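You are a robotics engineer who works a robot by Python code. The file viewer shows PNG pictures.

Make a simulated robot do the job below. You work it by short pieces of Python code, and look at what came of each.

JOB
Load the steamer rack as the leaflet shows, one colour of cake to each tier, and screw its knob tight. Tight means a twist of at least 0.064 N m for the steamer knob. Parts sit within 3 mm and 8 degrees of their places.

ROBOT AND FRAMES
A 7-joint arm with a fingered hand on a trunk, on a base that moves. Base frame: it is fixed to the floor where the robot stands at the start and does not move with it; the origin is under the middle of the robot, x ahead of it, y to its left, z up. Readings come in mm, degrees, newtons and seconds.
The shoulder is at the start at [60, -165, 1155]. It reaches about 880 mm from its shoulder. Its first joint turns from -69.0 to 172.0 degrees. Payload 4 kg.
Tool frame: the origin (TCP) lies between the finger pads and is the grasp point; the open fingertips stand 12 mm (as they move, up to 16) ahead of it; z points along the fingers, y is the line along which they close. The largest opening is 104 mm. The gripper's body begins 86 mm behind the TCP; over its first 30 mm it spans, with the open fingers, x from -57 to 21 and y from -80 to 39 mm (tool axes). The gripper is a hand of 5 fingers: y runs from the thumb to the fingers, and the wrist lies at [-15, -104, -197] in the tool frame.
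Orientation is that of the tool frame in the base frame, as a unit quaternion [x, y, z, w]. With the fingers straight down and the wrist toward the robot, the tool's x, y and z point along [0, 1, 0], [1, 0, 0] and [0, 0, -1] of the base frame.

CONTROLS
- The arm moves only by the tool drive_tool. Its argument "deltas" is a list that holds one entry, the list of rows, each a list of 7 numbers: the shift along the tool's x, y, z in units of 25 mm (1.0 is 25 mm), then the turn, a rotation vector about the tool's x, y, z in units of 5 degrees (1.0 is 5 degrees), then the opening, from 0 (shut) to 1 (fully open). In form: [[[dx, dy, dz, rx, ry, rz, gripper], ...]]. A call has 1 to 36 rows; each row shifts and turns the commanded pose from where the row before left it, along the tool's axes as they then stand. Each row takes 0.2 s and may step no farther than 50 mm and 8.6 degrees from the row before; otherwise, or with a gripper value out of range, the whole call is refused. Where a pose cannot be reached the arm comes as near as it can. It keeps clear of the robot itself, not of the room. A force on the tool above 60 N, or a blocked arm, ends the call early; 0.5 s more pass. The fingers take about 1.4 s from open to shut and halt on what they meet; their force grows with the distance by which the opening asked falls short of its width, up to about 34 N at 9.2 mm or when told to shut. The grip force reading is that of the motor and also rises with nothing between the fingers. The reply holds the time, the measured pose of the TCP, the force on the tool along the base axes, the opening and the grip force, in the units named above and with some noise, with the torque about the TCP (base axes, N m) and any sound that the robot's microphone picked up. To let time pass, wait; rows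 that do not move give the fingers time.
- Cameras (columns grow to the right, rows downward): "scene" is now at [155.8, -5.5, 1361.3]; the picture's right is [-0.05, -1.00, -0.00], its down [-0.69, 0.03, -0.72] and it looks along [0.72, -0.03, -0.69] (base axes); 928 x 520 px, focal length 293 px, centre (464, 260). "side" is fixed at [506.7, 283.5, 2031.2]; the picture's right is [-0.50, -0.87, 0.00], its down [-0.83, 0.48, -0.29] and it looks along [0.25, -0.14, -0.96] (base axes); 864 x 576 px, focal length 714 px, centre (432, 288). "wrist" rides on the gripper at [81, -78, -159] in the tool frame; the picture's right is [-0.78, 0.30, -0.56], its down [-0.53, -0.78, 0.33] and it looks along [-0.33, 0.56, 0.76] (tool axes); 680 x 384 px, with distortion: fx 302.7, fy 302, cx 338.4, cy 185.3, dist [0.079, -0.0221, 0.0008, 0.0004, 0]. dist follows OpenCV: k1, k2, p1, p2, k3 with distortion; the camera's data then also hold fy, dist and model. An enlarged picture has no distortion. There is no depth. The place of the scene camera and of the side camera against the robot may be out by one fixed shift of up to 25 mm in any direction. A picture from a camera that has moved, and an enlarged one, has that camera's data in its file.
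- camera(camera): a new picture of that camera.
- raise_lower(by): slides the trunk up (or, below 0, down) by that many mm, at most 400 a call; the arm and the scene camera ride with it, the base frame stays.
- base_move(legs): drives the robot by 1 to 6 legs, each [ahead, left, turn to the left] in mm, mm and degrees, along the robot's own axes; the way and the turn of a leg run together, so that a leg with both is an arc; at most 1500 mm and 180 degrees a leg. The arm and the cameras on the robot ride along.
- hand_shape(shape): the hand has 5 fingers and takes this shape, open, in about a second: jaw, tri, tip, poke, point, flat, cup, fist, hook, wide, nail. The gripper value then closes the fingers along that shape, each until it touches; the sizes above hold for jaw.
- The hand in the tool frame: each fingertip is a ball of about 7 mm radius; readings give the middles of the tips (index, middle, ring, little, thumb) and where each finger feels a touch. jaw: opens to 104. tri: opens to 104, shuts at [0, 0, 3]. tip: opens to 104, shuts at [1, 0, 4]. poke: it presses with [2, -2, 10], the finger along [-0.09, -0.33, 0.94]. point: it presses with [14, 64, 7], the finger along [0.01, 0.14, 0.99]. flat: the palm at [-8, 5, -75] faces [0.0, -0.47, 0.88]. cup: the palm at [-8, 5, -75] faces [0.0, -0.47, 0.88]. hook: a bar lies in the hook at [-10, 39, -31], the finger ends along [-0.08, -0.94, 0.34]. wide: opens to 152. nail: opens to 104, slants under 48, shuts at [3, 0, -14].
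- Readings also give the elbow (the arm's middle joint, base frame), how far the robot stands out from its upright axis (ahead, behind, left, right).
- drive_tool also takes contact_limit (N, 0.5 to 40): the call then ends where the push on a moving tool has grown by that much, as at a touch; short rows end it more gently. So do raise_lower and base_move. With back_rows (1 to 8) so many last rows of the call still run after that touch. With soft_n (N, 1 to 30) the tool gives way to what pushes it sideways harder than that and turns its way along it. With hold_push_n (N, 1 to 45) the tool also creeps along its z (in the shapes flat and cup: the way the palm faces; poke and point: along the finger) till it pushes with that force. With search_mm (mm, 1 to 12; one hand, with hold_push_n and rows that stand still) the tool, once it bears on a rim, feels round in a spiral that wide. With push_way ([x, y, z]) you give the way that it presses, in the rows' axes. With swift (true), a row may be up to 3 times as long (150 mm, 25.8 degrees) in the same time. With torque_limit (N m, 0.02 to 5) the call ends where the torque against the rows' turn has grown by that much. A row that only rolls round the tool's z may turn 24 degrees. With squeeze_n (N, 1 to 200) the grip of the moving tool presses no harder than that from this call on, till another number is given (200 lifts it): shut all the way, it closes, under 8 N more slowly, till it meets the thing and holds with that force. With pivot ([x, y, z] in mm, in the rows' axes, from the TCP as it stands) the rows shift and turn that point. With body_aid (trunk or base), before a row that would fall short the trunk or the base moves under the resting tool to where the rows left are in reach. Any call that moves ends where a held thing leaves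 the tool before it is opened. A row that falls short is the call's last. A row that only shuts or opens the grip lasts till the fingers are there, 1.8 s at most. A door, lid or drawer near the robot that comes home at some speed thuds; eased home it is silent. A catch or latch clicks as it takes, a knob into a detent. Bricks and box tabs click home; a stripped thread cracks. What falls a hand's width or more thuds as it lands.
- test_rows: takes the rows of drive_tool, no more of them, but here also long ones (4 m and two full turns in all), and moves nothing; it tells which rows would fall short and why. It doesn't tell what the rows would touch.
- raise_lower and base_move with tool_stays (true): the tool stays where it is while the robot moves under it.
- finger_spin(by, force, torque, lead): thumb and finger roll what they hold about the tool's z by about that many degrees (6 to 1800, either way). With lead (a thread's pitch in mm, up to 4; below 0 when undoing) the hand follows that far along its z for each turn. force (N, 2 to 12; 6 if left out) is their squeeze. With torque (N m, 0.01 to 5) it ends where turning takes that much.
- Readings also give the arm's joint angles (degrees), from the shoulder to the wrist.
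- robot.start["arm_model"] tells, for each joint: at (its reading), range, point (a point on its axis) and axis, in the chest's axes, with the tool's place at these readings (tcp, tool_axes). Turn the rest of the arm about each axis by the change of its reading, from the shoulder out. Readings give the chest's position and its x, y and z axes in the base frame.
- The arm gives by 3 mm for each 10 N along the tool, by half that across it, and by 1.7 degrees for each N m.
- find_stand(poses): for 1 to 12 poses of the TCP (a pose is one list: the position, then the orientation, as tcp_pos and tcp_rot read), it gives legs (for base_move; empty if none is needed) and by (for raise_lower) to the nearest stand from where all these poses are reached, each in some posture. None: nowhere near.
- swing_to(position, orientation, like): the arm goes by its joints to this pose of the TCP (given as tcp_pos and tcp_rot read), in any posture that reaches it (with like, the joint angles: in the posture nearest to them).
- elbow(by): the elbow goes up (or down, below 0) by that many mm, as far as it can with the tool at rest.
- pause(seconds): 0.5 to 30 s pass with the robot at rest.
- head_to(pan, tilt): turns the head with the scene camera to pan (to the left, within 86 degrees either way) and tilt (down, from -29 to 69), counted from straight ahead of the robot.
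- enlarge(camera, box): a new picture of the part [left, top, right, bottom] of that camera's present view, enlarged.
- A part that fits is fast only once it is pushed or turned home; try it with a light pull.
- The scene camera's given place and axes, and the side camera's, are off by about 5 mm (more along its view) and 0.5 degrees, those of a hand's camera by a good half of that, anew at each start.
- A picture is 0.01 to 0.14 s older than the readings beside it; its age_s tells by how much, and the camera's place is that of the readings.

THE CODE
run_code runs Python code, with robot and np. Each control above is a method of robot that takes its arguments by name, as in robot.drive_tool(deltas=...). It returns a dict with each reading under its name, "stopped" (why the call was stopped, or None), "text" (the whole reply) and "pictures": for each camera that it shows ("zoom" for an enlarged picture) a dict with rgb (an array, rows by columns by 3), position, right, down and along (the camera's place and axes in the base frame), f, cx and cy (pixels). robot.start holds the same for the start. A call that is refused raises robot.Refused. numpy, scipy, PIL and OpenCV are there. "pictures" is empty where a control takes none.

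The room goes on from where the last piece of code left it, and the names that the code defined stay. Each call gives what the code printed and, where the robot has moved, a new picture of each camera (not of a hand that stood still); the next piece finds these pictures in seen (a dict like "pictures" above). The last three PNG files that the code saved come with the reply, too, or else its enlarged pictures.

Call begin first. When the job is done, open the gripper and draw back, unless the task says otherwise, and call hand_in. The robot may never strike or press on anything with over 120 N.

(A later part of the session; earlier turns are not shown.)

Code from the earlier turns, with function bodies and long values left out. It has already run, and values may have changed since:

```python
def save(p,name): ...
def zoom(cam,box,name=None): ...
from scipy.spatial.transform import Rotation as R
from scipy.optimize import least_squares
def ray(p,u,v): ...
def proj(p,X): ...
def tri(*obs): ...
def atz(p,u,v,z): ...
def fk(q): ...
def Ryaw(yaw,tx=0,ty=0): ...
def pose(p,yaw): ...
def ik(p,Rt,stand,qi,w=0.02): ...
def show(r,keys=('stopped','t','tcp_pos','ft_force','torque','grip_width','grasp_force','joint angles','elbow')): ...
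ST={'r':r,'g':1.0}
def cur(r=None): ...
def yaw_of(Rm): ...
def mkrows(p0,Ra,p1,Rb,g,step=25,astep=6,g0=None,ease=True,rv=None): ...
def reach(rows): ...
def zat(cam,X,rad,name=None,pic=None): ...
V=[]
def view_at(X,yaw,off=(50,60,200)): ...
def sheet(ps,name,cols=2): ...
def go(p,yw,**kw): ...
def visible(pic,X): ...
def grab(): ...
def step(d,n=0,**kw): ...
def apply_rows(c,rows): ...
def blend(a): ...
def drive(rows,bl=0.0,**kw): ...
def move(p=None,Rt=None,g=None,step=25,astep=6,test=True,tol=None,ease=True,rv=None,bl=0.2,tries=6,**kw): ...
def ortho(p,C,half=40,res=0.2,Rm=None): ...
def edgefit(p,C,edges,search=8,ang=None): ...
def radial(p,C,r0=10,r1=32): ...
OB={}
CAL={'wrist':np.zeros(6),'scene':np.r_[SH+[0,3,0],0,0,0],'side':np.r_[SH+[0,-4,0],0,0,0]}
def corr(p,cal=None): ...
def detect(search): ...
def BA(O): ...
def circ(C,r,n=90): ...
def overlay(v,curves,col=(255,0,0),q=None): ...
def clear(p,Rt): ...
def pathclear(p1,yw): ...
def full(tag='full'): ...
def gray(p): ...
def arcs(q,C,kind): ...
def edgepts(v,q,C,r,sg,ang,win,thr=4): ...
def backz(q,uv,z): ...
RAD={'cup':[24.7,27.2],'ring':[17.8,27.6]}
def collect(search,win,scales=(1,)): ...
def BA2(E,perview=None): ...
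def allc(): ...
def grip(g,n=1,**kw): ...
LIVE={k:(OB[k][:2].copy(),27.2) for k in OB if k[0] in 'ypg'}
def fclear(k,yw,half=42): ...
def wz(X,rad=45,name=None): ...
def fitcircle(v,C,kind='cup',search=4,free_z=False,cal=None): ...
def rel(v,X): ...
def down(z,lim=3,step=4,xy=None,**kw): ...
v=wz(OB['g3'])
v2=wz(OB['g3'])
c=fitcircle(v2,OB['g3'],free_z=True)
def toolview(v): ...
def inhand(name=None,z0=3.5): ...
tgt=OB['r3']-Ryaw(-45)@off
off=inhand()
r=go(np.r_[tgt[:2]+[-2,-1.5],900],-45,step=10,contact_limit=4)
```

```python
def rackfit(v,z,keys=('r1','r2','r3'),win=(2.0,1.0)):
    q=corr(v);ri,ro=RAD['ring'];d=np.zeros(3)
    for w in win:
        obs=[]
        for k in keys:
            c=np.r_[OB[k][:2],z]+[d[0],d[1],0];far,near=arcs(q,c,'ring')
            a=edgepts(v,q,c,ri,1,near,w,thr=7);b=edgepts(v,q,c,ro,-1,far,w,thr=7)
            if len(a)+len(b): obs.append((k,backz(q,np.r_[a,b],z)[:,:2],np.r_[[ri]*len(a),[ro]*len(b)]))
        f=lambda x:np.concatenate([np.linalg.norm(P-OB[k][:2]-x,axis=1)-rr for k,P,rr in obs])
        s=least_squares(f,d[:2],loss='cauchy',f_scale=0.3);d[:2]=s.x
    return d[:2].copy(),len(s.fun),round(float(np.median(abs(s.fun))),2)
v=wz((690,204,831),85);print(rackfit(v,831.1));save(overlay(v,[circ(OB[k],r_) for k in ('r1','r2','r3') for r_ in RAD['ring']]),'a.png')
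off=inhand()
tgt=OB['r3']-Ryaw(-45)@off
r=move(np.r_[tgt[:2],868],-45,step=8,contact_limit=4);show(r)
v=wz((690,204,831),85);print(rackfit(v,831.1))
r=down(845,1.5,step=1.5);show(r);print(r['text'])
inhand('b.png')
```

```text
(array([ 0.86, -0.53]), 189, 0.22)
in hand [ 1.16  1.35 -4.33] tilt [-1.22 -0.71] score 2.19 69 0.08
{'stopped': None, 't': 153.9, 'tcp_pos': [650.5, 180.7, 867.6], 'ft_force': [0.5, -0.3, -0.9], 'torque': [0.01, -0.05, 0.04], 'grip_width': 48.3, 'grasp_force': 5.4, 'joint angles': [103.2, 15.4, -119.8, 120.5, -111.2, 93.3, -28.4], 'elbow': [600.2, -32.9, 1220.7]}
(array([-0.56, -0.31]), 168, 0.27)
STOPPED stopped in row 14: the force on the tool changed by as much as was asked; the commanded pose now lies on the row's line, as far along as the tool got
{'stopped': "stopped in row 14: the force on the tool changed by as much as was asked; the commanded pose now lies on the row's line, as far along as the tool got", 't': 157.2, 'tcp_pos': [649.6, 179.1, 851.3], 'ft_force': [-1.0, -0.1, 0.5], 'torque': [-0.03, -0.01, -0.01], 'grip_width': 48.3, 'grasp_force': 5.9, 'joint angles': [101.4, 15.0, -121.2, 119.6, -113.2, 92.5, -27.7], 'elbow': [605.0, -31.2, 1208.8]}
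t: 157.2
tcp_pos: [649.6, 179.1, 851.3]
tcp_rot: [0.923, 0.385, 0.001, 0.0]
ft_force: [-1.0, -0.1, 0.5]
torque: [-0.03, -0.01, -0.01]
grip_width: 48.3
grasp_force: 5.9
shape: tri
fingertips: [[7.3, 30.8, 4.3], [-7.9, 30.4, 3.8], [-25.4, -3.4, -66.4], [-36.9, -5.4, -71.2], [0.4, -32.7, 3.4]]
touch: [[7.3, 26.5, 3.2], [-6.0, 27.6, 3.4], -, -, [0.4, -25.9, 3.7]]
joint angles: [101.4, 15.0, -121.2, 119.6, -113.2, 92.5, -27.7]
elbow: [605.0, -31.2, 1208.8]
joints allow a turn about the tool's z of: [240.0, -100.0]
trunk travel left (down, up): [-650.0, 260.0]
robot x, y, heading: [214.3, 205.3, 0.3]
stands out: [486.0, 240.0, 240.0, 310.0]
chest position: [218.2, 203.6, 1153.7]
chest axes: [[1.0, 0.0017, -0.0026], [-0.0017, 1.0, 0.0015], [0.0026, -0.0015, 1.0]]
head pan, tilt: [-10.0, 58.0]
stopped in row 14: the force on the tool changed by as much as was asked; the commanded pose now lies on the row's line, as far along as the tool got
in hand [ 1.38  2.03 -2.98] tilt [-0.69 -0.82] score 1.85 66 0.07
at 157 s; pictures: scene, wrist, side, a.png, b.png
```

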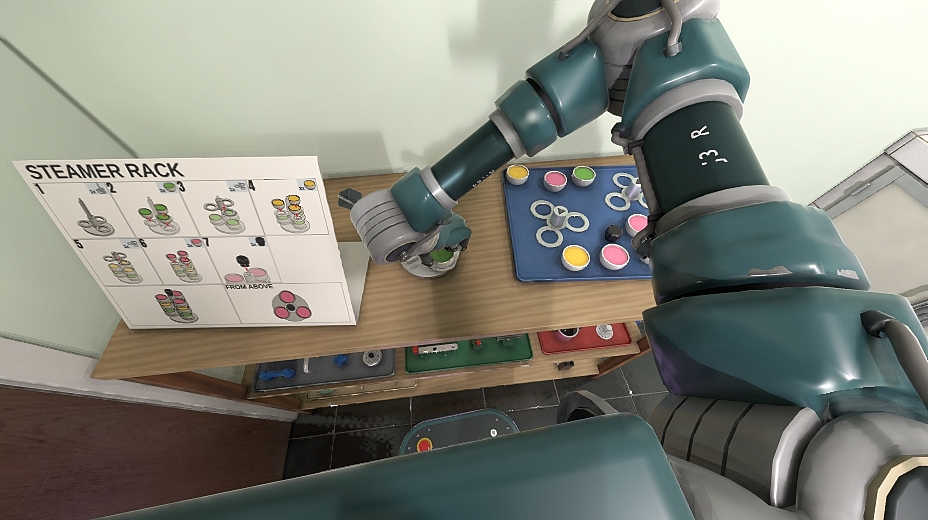

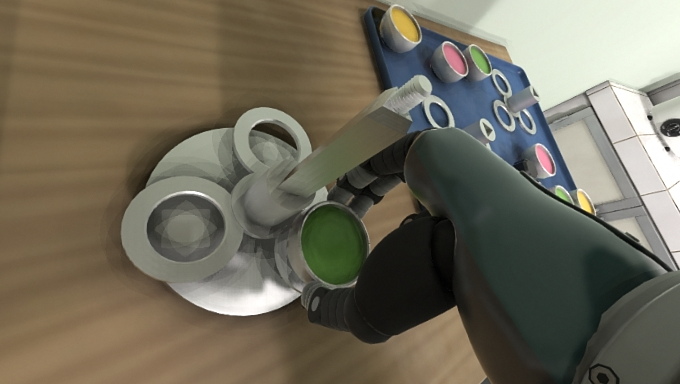

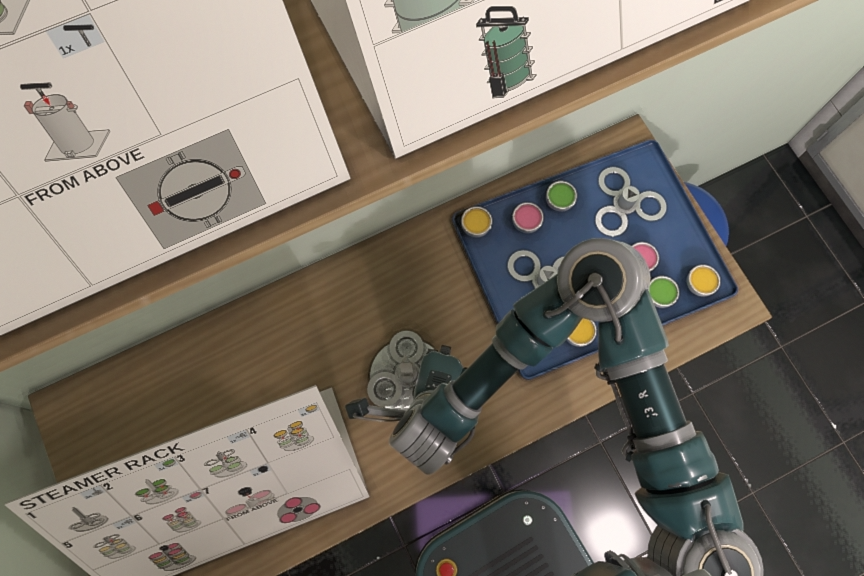

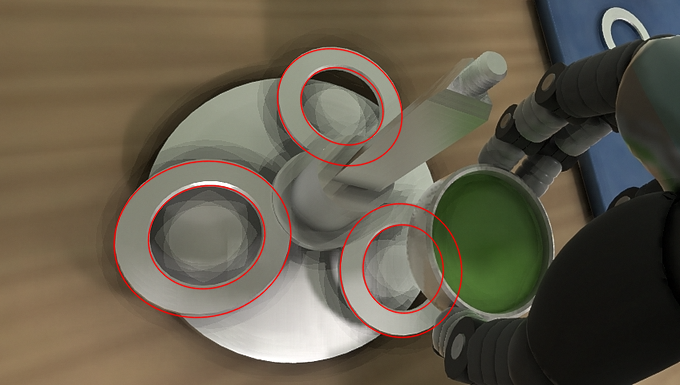

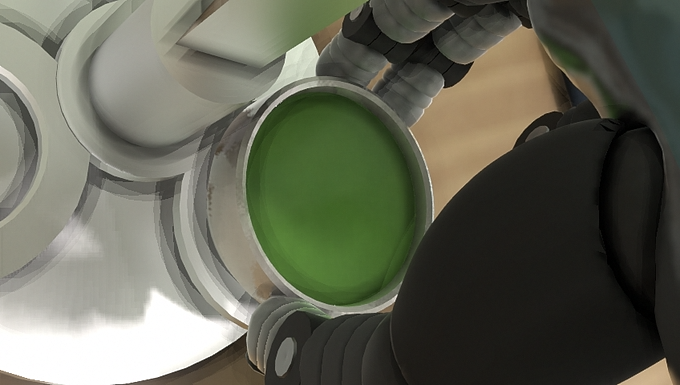

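```python
L=[];Rs=[]
for v_ in V:
    if v_['cam']=='wrist':
        p,Rm=v_['tcp'];L.append(Rm.T@(v_['position']-p));Rs.append(Rm.T@np.array([v_['right'],v_['down'],v_['along']]).T)
L=np.array(L);print(L.mean(0),L.std(0));Rmean=R.from_matrix(np.array(Rs)).mean()
print(np.degrees((Rmean.inv()*R.from_matrix(np.array(Rs))).as_rotvec()).std(0))
print(L[::4])
for i in range(3):
    x=robot.pause(seconds=0.5);pic=robot.camera(camera='wrist');print(x['tcp_pos'],x['ft_force'],pic.get('tcp_pos'),pic['pictures']['wrist']['position'])
```

```text
[  81.24  -77.87 -159.81] [0.64 0.87 0.84]
[0.08 0.11 0.07]
[[  80.88  -77.87 -159.6 ]
 [  81.02  -78.51 -160.31]
 [  81.02  -78.51 -160.31]
 [  81.93  -77.54 -158.81]
 [  80.05  -77.9  -160.  ]
 [  81.8   -78.79 -159.32]
 [  80.67  -78.48 -160.79]
 [  81.25  -75.93 -159.37]
 [  82.33  -77.44 -158.81]
 [  80.79  -78.11 -159.81]]
[649.6, 179.1, 851.3] [-0.5, 0.6, -0.3] None [ 652.8  292.5 1011. ]
[649.6, 179.1, 851.3] [-0.3, -0.2, -0.6] None [ 652.8  292.5 1011. ]
[649.6, 179.1, 851.3] [-0.4, -0.2, -0.6] None [ 652.8  292.5 1011. ]
at 159 s; pictures: scene, wrist, side
```

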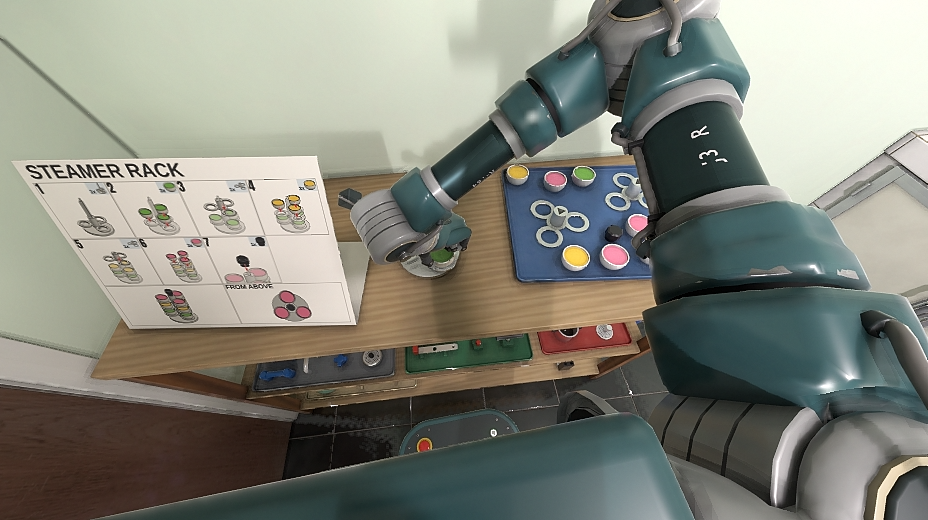

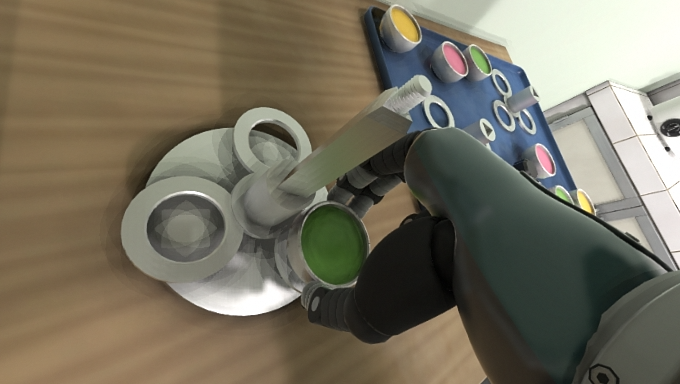

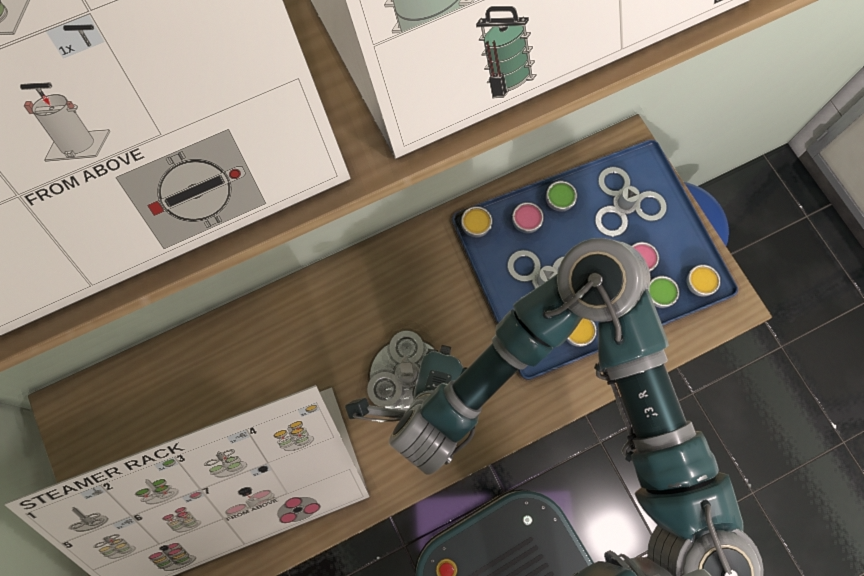

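```python
Lm=L.mean(0);Rcm=Rmean.as_matrix()
def fused(v):
    A=np.array([v['right'],v['down'],v['along']],float).T
    p,Rm=v['tcp'];Rc=R.from_matrix(A@Rcm.T);Rs_=[R.from_matrix(Rm),Rc]
    Rf=R.concatenate(Rs_).mean().as_matrix()
    pc=np.array(v['position'])-Rf@Lm
    return (p+pc)/2,Rf
def corr(p,cal=None):
    cam=p['cam'];c=(cal or CAL)[cam];q=dict(p)
    if cam=='wrist':
        if 'pose' not in p: p['pose']=fused(p)
        t,Rm=p['pose'];A=Rm@Rcm;pos=t+Rm@Lm+A@c[:3]
    else:
        A=np.array([p['right'],p['down'],p['along']],float).T;u,_,vt=np.linalg.svd(A);A=u@vt;pos=np.array(p['position'])+c[:3]
    A2=A@R.from_rotvec(np.radians(c[3:6])).as_matrix()
    q['right'],q['down'],q['along']=A2.T;q['position']=pos
    return q
def toolview(v):
    w=dict(v);w['pose']=(np.zeros(3),np.diag([1,-1,-1.]));return corr(w)
def rel(v,X):
    corr(v);p,Rm=v['pose'];return Rm.T@(np.array(X)-p)
E=collect(0,1.5);res=BA2(E);E=collect(0,1.2);res=BA2(E);print(len(E),np.median(np.abs(np.concatenate(res))),CAL,RAD);print(OB)
def force(s=1.0):
    x=robot.pause(seconds=s);ST['r']=x;return np.array(x['ft_force'])
def nudge(d,**kw):
    p,Rm=ST['cmd'];g=ST['g']
    return drive([list(map(float,np.r_[Rm.T@np.array(d,float)/25,0,0,0,g]))],**kw)
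for i in range(4):
    nudge((0,0,-0.6));F=force();print(ST['cmd'][0],cur()[0],F)
    if F[2]>0.8: break
inhand()
```

```text
208 0.2775312012561457 {'wrist': array([ 1.67, -0.95,  4.28, -0.08, -0.25, -0.2 ]), 'scene': array([-22.55,  -1.6 ,  -2.82,   0.16,  -0.26,   0.04]), 'side': array([-19.7 ,  -9.98,  -6.85,  -0.07,   0.05,   0.16])} {'cup': [np.float64(24.536095904200476), np.float64(27.048883000078842)], 'ring': [np.float64(19.296408868800878), np.float64(29.14083436256016)]}
{'y1': array([867.84, -38.99, 834.64]), 'p1': array([ 828.72, -122.92,  834.64]), 'g1': array([ 834.01, -198.54,  834.64]), 'y2': array([607.55, -89.06, 834.64]), 'p2': array([ 596.52, -168.22,  834.64]), 'g2': array([ 593.1 , -252.01,  834.64]), 'y3': array([ 574.14, -326.31,  834.64]), 'p3': array([ 662.34, -258.32,  834.64]), 'g3': array([ 660.3 , -333.99,  834.64]), 'A1': array([680.17, -63.46, 809.81]), 'A2': array([ 710.2 , -137.14,  809.81]), 'A3': array([759.12, -74.34, 809.81]), 'B1': array([ 752.19, -258.8 ,  809.81]), 'B2': array([ 740.98, -337.7 ,  809.81]), 'B3': array([ 815.3 , -307.89,  809.81]), 'r1': array([730.07, 183.44, 830.16]), 'r2': array([686.52, 250.01, 830.16]), 'r3': array([650.67, 178.82, 830.16])}
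[649.6 179.1 850.7] [649.5 179.8 851.1] [ 0.  -1.9  1.3]
in hand [-1.05  1.36 -2.73] tilt [-1.71 -0.16] score 1.48 56 0.09
at 160 s; pictures: scene, wrist, side, 288_zoom.png
```

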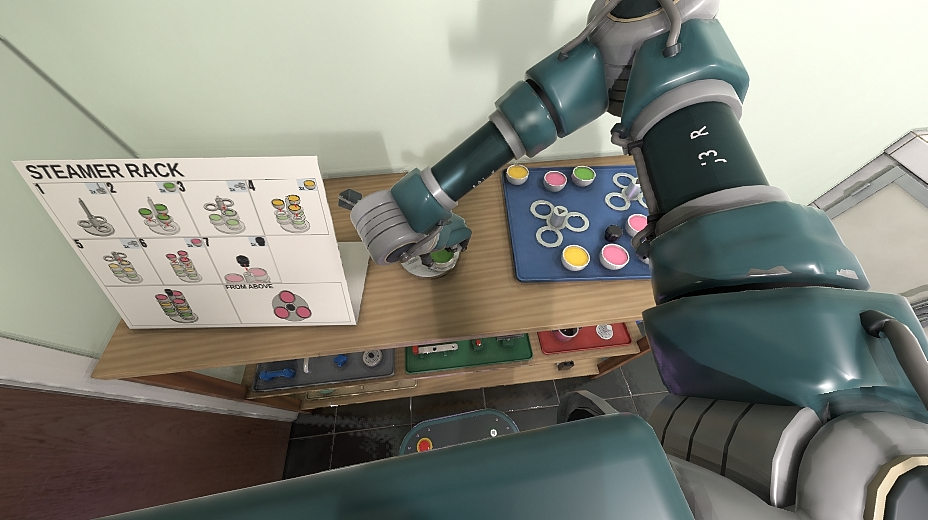

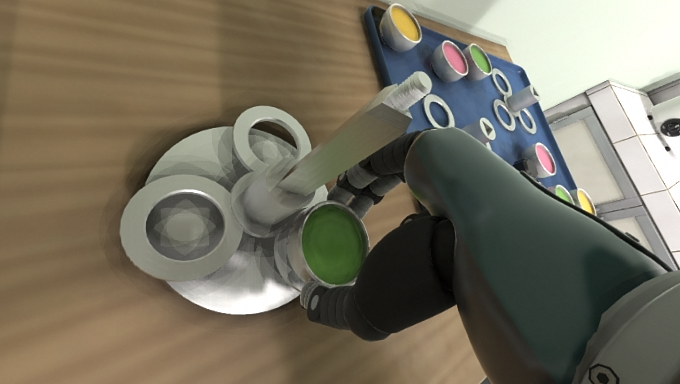

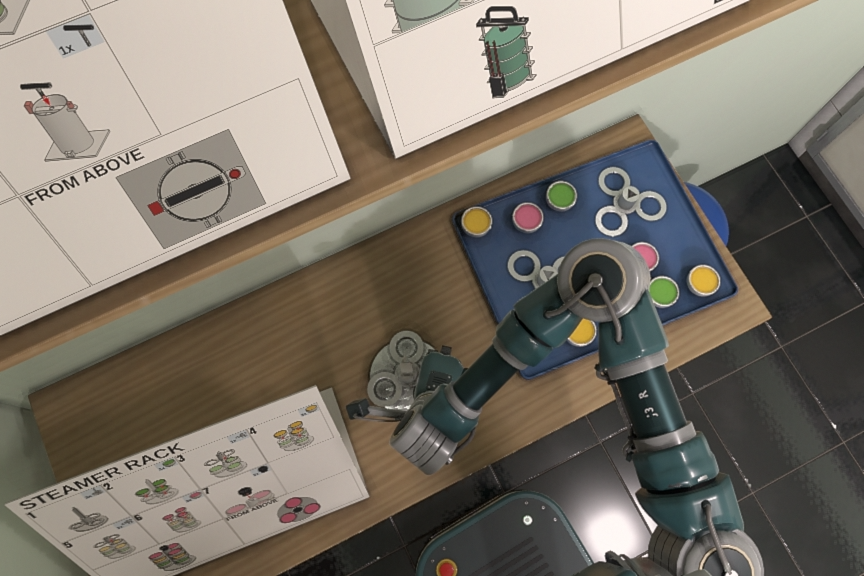

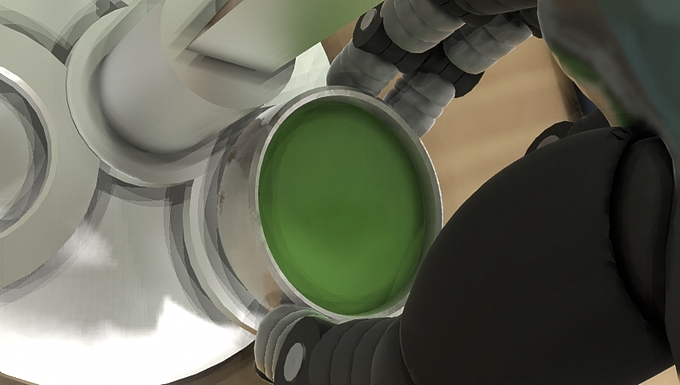

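```python
def cupfit(v,C,search=4):
    q=corr(v);ri,ro=RAD['cup']
    c,sc=edgefit(q,C,[(ri,1),(ro,-1)],search)
    far,near=arcs(q,c,'cup')
    a=edgepts(v,q,c,ri,1,near,1.2,thr=7);b=edgepts(v,q,c,ro,-1,far,1.2,thr=7)
    uv=np.r_[a,b];rr=np.r_[[ri]*len(a),[ro]*len(b)]
    d=((uv[:,0:1]-q['cx'])/q['f'])*q['right']+((uv[:,1:2]-q['cy'])/q['f'])*q['down']+q['along']
    def f(x):
        n=np.array([np.tan(np.radians(x[3])),np.tan(np.radians(x[4])),1])
        P=q['position']+d*(((x[:3]-q['position'])@n)/(d@n))[:,None]
        return np.linalg.norm(P-x[:3],axis=1)-rr
    s=least_squares(f,np.r_[c,0,0],loss='soft_l1',f_scale=0.1)
    return s.x,round(sc,2),len(uv),round(float(np.median(abs(s.fun))),2)
nudge((0,-0.7,0))
r=grip(0.55,2);r=grip(0.7,3);show(r)
p=ST['cmd'][0]
r=move(np.r_[p[:2],890],-45,step=8,contact_limit=4)
v=wz(np.r_[OB['r3'][:2],853],50,'a.png');print(cupfit(v,np.r_[OB['r3'][:2],853]),OB['r3'])
r=move(np.r_[p[:2]+[-3,-2],1000],-45,step=15);show(r)
zat('scene',(689,204,860),90,'b.png');
```

```text
{'stopped': None, 't': 163.8, 'tcp_pos': [648.1, 178.9, 850.7], 'ft_force': [-0.1, 1.0, -0.3], 'torque': [0.01, -0.01, -0.01], 'grip_width': 76.2, 'grasp_force': 0.0, 'joint angles': [101.3, 15.2, -121.4, 119.9, -113.6, 92.5, -27.5], 'elbow': [602.4, -31.7, 1206.4]}
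(array([650.64, 177.88, 851.97,  -0.06,  -0.3 ]), 2.74, 72, 0.02) [650.67 178.82 830.16]
{'stopped': None, 't': 168.5, 'tcp_pos': [645.6, 176.3, 999.8], 'ft_force': [0.1, 0.1, -0.1], 'torque': [-0.02, 0.01, -0.01], 'grip_width': 76.2, 'grasp_force': 0.1, 'joint angles': [116.7, 21.3, -107.2, 123.0, -95.2, 100.6, -37.9], 'elbow': [568.7, -66.9, 1294.8]}
at 168 s; pictures: scene, wrist, side, a.png, b.png
```

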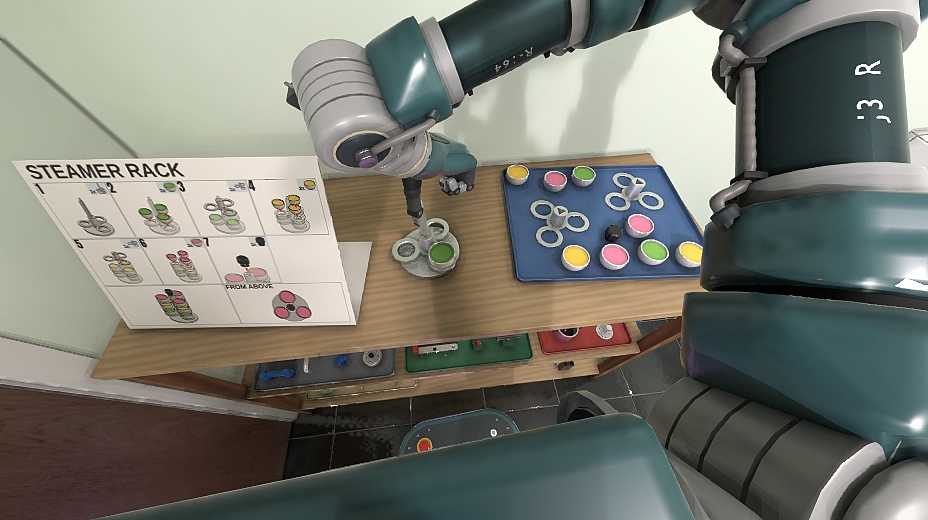

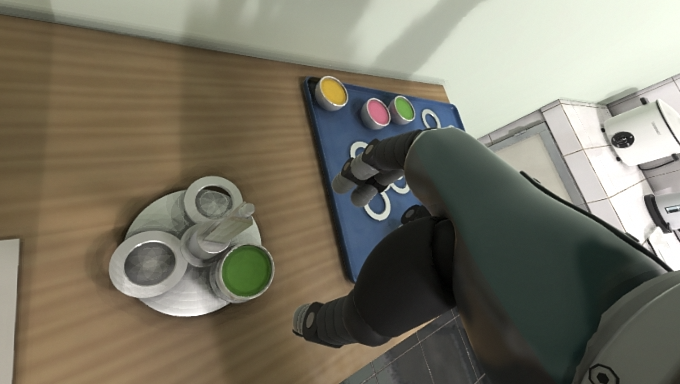

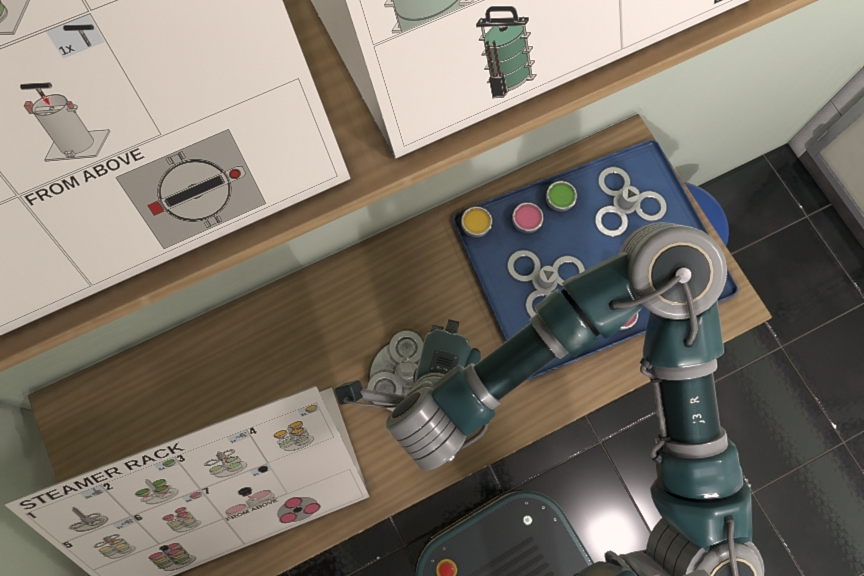

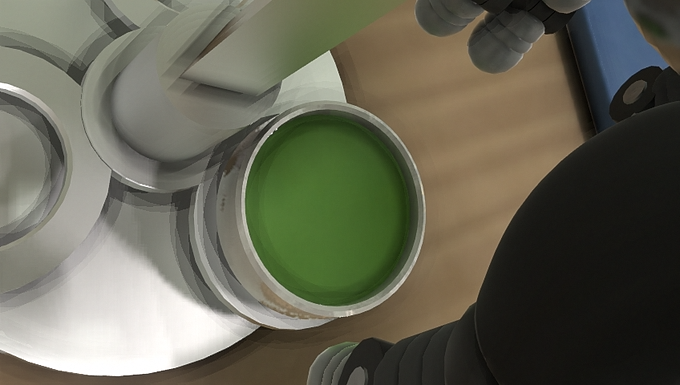

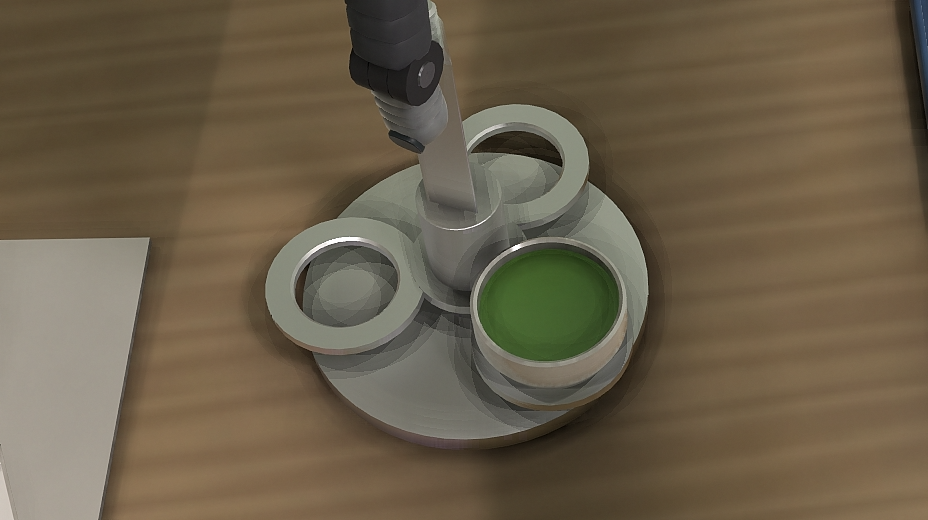

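```python
def pick(k,yw,g=0.72,hover=880):
    C=OB[k]
    r=go(np.r_[C[:2],hover+20],yw,g=g);r=move(np.r_[C[:2],865],yw,step=12)
    v=wz(C);c=cupfit(v,C);print(k,'seen',c,'planned',C,'w',r['grip_width'])
    assert np.linalg.norm(c[0][:2]-C[:2])<3.5 and r['grip_width']>66
    xy=(c[0][:2]+C[:2])/2
    r=move(np.r_[xy,850],yw,step=8)
    r=down(832,3.5);show(r,('tcp_pos','ft_force'))
    assert not r['stopped']
    r=grip(0.0,1,squeeze_n=6);r=grip(0.0,3);print(r['grip_width'],r['grasp_force'],r.get('touch'))
    assert 44<r['grip_width']<54
    r=move(np.r_[xy,885],yw,step=8);del LIVE[k]
    return inhand()
print([(yw,fclear('g2',yw)) for yw in range(-75,-40,5)])
for yw in (-170,-180,-190,-200): print(yw,[clear(np.r_[OB['r2'][:2],z],yw) for z in (848,900,1010)])
r=go((650,60,1000),-50)
r=go((620,-200,950),-58)
off=pick('g2',-58)
```

```text
[(-75, 2), (-70, 5), (-65, 8), (-60, 11), (-55, 8), (-50, 5), (-45, 2)]
-170 [(14, 103, 46), (15, 103, 73), (38, 103, 162)]
-180 [(19, 97, 40), (21, 97, 68), (41, 97, 159)]
-190 [(22, 95, 34), (22, 95, 64), (37, 95, 156)]
-200 [(15, 96, 28), (15, 96, 59), (27, 96, 154)]
g2 seen (array([ 593.23, -253.52,  833.99,   -0.13,   -0.13]), 3.88, 78, 0.01) planned [ 593.1  -252.01  834.64] w 77.9
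{'tcp_pos': [593.1, -252.0, 832.4], 'ft_force': [0.6, 0.7, -0.3]}
45.8 6.5 [[8.3, 22.3, 4.4], [-7.2, 21.5, 3.1], None, None, [-0.8, -31.5, 2.4]]
in hand [-0.08 -3.36 -1.83] tilt [0.18 0.2 ] score 1.84 58 0.03
at 185 s; pictures: scene, wrist, side, 311_zoom.png, 320_zoom.png
```

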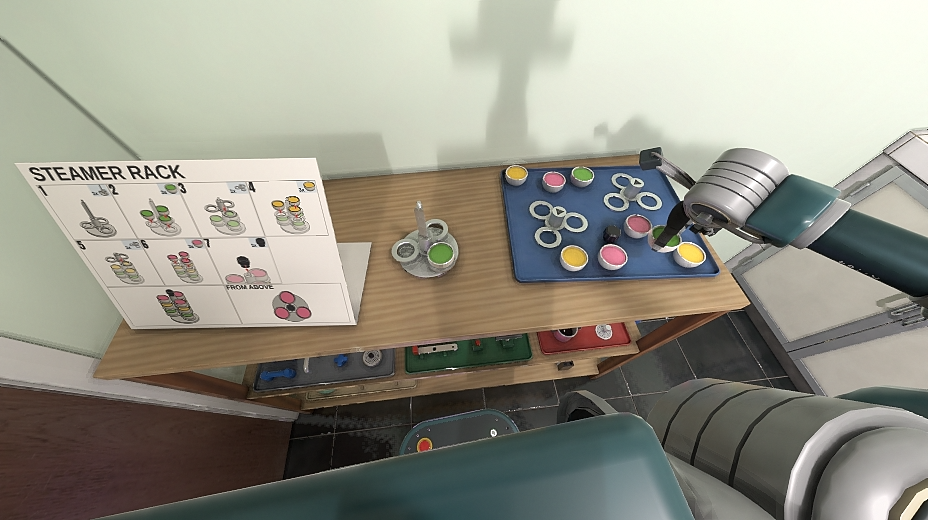

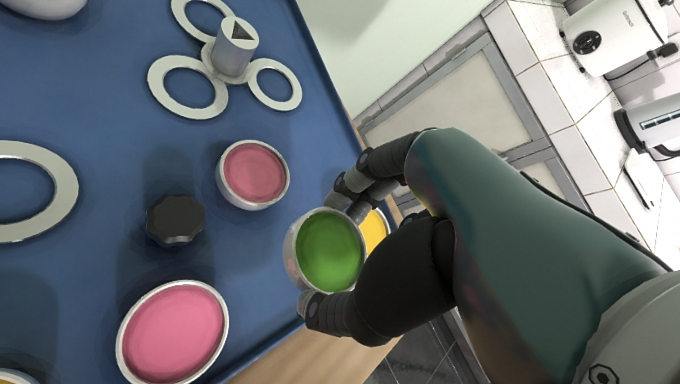

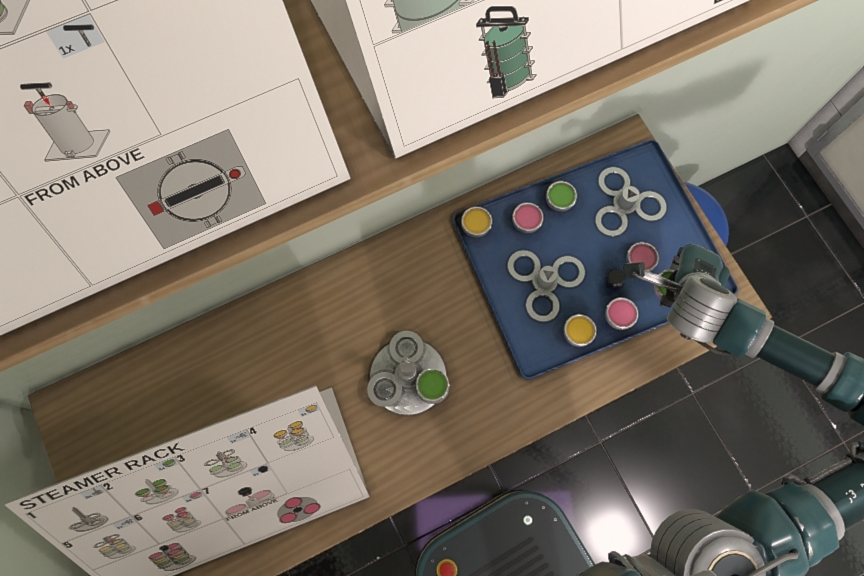

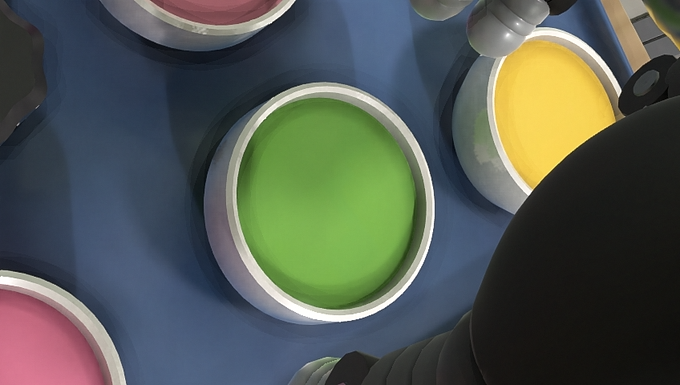

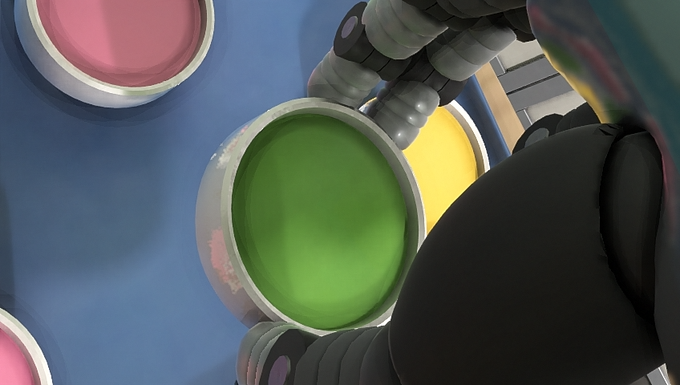

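```python
POST=np.r_[(OB['r1']+OB['r2']+OB['r3'])[:2]/3,0];print(POST)
def over(k,yw,zr,off,ztop=1010):
    C=OB[k];out=(C-POST)[:2];out/=np.linalg.norm(out)
    t=(C-Ryaw(yw)@off)[:2]
    r=go(np.r_[t+4*out,ztop],yw,step=20)
    off=inhand();t=(C-Ryaw(yw)@off)[:2]
    r=go(np.r_[t+2*out,zr+65],yw,step=10,contact_limit=4);show(r,('stopped','tcp_pos','ft_force','joint angles','elbow'))
    return off
r=go((640,-150,970),-110,step=20,astep=5)
r=go((660,0,1010),-185,step=20,astep=5)
off=over('r2',-185,830.2,off)
v=wz((690,204,831),85);print(rackfit(v,830.2,('r1','r2')))
```

```text
[689.09 204.09   0.  ]
in hand [-0.   -4.   -2.17] tilt [-0.82 -0.47] score 1.57 51 0.04
{'stopped': None, 'tcp_pos': [683.0, 253.3, 894.0], 'ft_force': [-0.1, 0.3, 0.1], 'joint angles': [99.9, 7.5, -118.0, 71.7, -38.7, 87.7, 56.2], 'elbow': [614.9, 16.8, 1205.6]}
(array([-0.89,  0.69]), 119, 0.25)
at 202 s; pictures: scene, wrist, side, 329_zoom.png, 333_zoom.png
```

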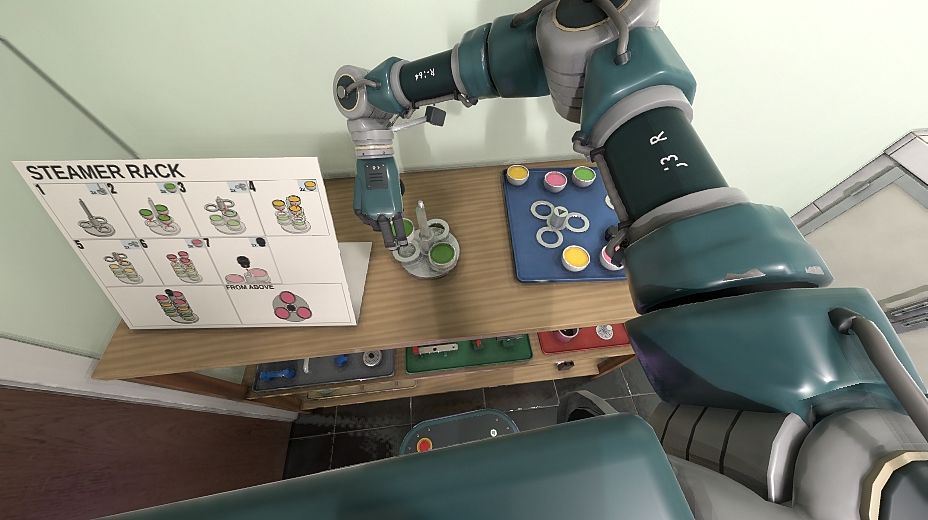

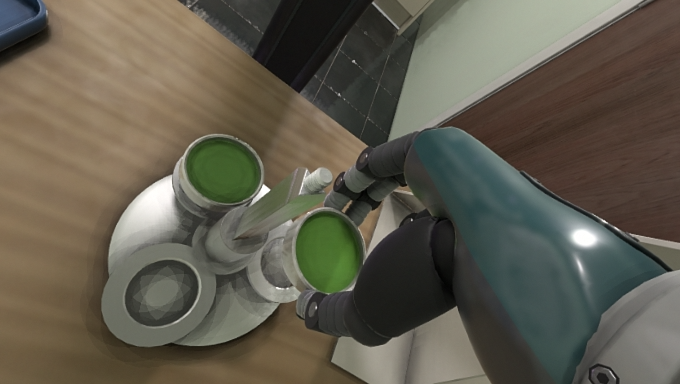

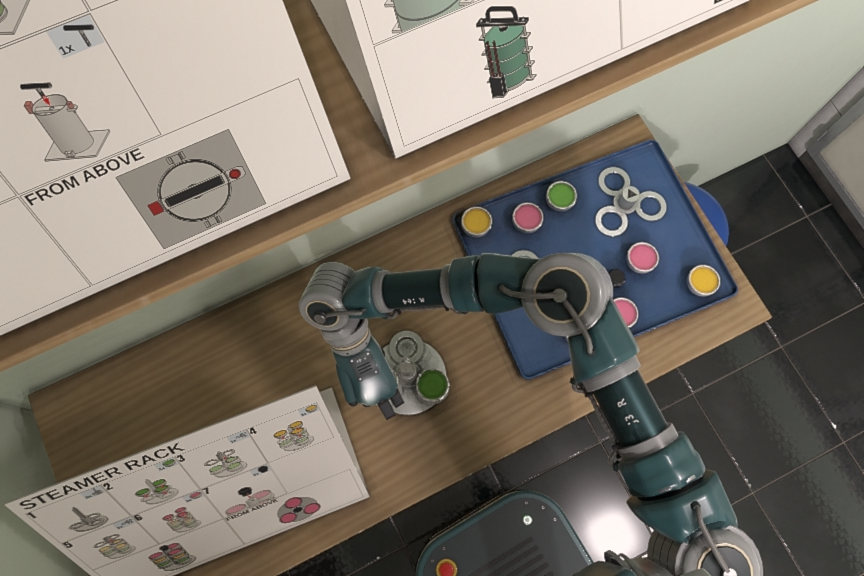

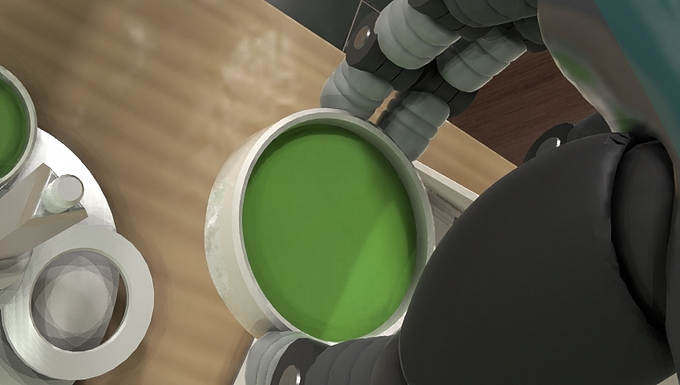

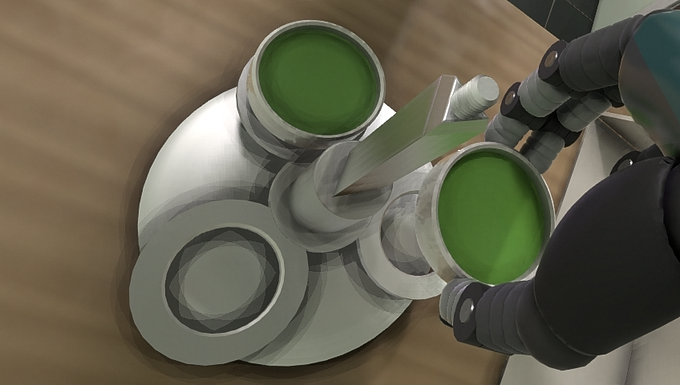

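```python
def seat(k,yw,zr,d=(0,0)):
    off=inhand();C=OB[k]
    t=(C-Ryaw(yw)@off)[:2]+d;zt=zr+21.8+off[2]
    r=move(np.r_[t,zt+12],yw,step=8,contact_limit=4)
    assert not r['stopped']
    r=down(zt-2,2.0,step=1.5);F=force(0.6);print('zt',round(zt,1),'at',cur()[0],F)
    for i in range(3):
        if cur()[0][2]<zt+1.0 or F[2]>2: break
        h=F[:2]*0.4 if np.linalg.norm(F[:2])>1 else np.zeros(2)
        nudge(np.r_[np.clip(h,-0.8,0.8),-0.8]);F=force(0.6);print('  ',cur()[0],F)
    assert cur()[0][2]<zt+3.5
def release(k,yw,zr,ztop=1005):
    C=OB[k];out=(C-POST)[:2];out/=np.linalg.norm(out)
    r=grip(0.55,2);r=grip(0.7,3);show(r,('stopped','ft_force','grip_width'))
    p=ST['cmd'][0]
    r=move(np.r_[p[:2],zr+60],yw,step=8,contact_limit=4)
    v=wz(np.r_[C[:2],zr+22],50,'a.png');c=cupfit(v,np.r_[C[:2],zr+22]);print('seated',c,'vs',C[:2],zr+21.8)
    r=move(np.r_[p[:2]+3*out,ztop],yw,step=15)
seat('r2',-185,830.2,(-0.4,0.3));release('r2',-185,830.2)
```

```text
in hand [ 0.09 -4.24 -2.32] tilt [-0.91 -0.02] score 1.68 49 0.03
STOPPED stopped in row 10: the force on the tool changed by as much as was asked; the commanded pose now lies on the row's line, as far along as the tool got
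zt 849.7 at [682.1 251.7 849.9] [-0.5  1.2 -0.2]
{'stopped': None, 'ft_force': [-0.2, -0.2, 0.3], 'grip_width': 72.6}
seated (array([685.15, 251.56, 851.57,  -0.12,   0.2 ]), 3.16, 76, 0.02) vs [686.52 250.01] 852.0
at 216 s; pictures: scene, wrist, side, a.png
```

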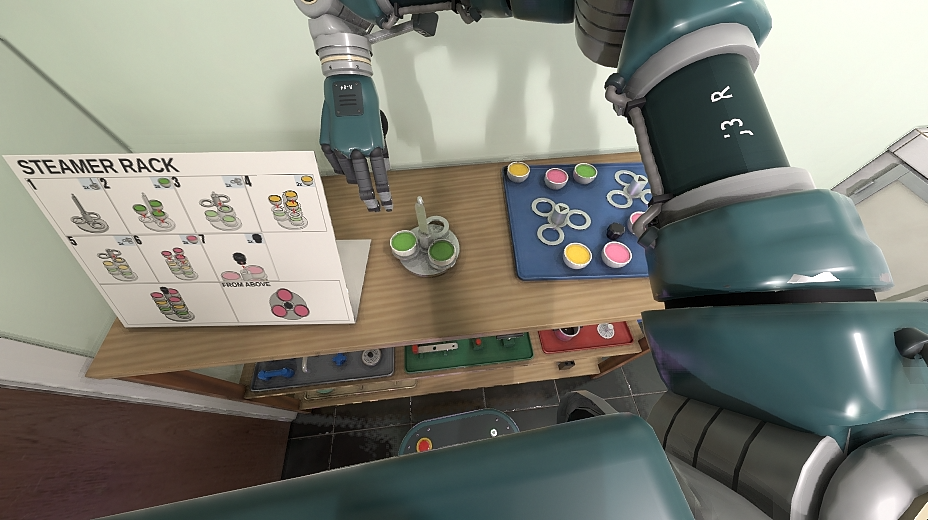

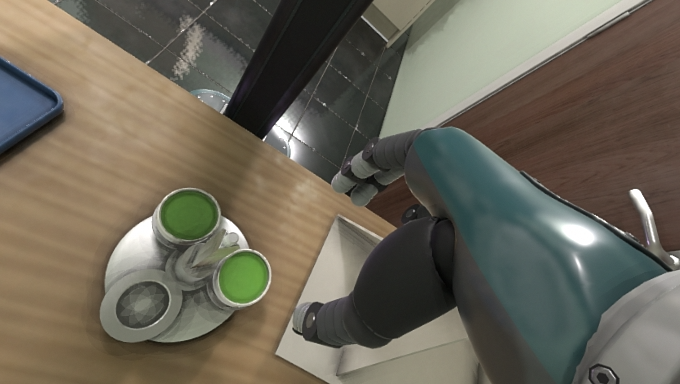

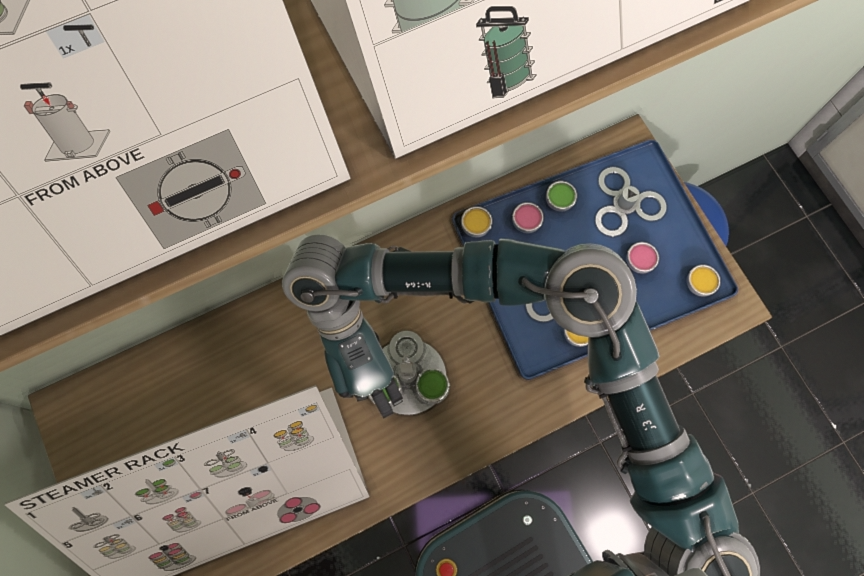

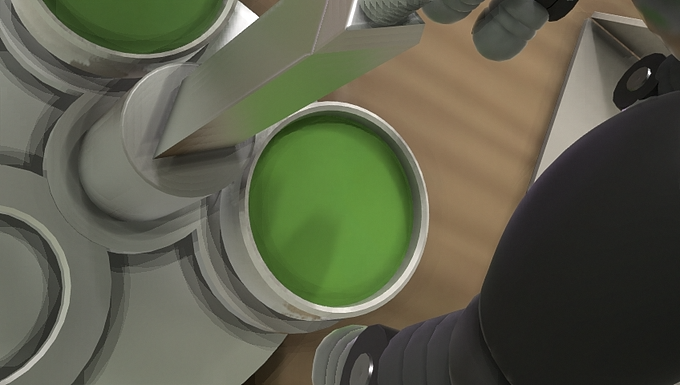

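```python
r=go((660,20,1010),-185)
r=go((700,-100,980),-100)
r=go((800,-190,940),-42)
off=pick('g1',-42)
r=go((770,-100,960),-20,step=20,astep=5)
r=go((740,60,1010),10,step=20,astep=5);show(r)
for yw in (40,50,60):
    p0,Ra=ST['cmd'];a=np.r_[OB['r1'][:2],1010];b=np.r_[OB['r1'][:2],846]
    rows=mkrows(p0,Ra,a,Ryaw(yw),0,40,8,ease=False)+mkrows(a,Ryaw(yw),b,Ryaw(yw),0,30,8,ease=False)
    print(yw,reach(rows)[1][:250],clear(b,yw))
```

```text
g1 seen (array([ 834.3 , -199.39,  835.3 ,   -0.01,   -0.16]), 4.02, 78, 0.02) planned [ 834.01 -198.54  834.64] w 74.7
{'tcp_pos': [835.4, -199.7, 831.3], 'ft_force': [-0.5, 0.6, -0.2]}
46.9 5.9 [[7.5, 23.6, 4.5], [-7.2, 23.7, 2.8], None, None, [0.2, -28.0, 3.7]]
in hand [-0.73 -0.79 -3.06] tilt [ 1.07 -0.74] score 2.58 66 0.06
{'stopped': None, 't': 243.4, 'tcp_pos': [742.1, 60.6, 1010.2], 'ft_force': [-0.2, -0.1, -1.3], 'torque': [-0.02, 0.01, -0.01], 'grip_width': 46.9, 'grasp_force': 5.7, 'joint angles': [118.1, 56.3, -113.0, 119.4, -107.6, 61.4, -120.9], 'elbow': [456.6, -233.8, 1241.3]}
40 every row is in reach
fingertips at the last pose, as now bent (base frame): [[748.0, 209.0, 842.0], [759.0, 195.0, 842.0], [743.0, 161.0, 911.0], [750.0, 151.0, 916.0], [705.0, 162.0, 843.0]] (111, 141, 27)
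50 every row is in reach
fingertips at the last pose, as now bent (base frame): [[743.0, 212.0, 842.0], [757.0, 200.0, 842.0], [747.0, 164.0, 911.0], [756.0, 155.0, 916.0], [709.0, 158.0, 843.0]] (101, 142, 34)
60 would fall short: row 7 (row 7: joint 7 at its end (1 is at the shoulder); short by 8.0 mm and 4.0 degrees; another posture of the arm reaches the last pose; with body_aid the robot looks for a place from which the rows are in reach)
fingertips at th (92, 145, 40)
at 243 s; pictures: scene, wrist, side, 361_zoom.png, 370_zoom.png
```

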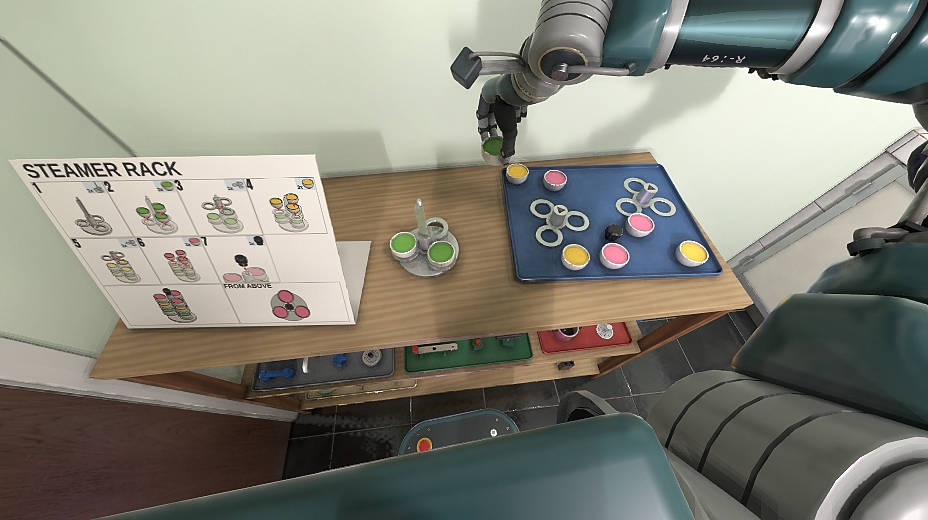

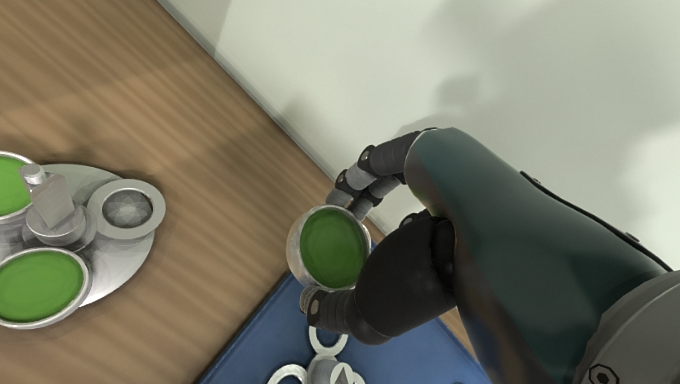

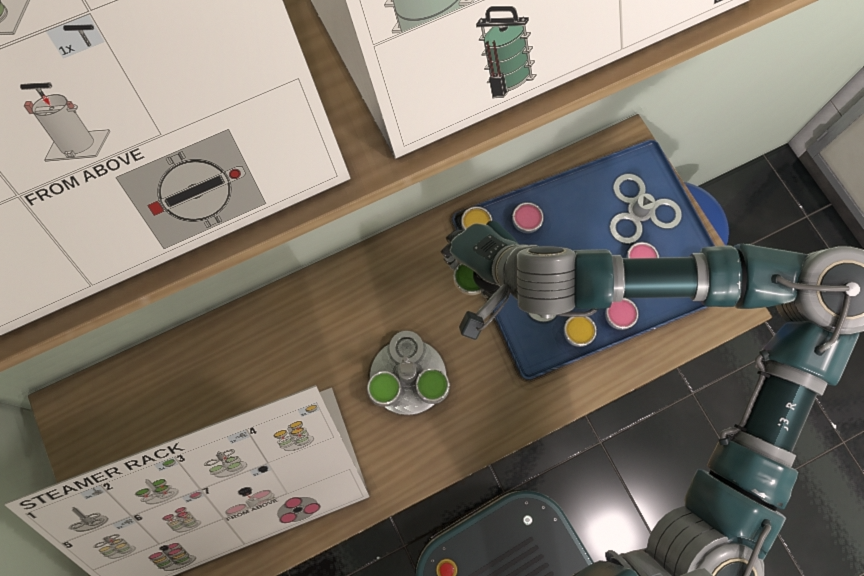

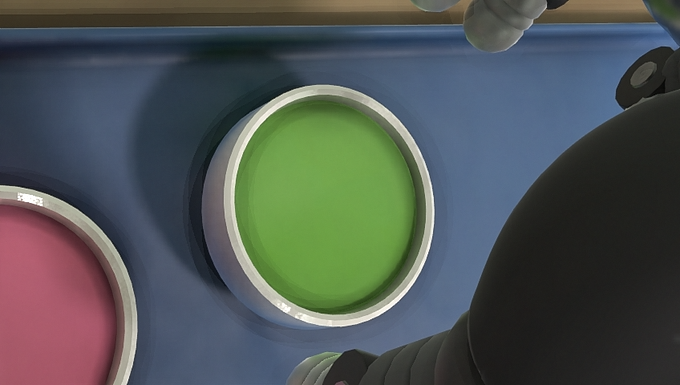

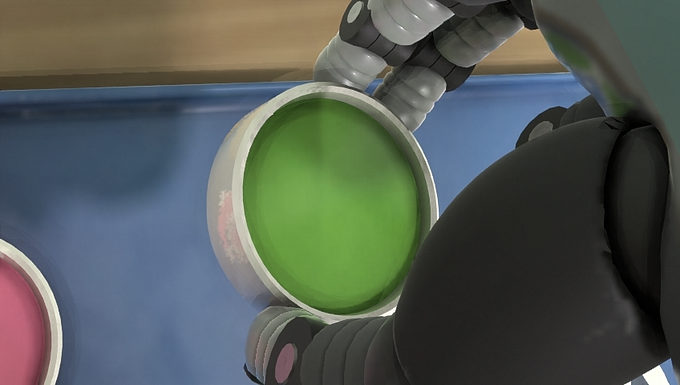

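```python
import glob,os
fs=sorted(glob.glob('*.png'));print(len(fs),fs[-70:])
```

```text
3 ['a.png', 'b.png', 'c.png']
at 243 s; pictures: none, as the robot has not moved
```

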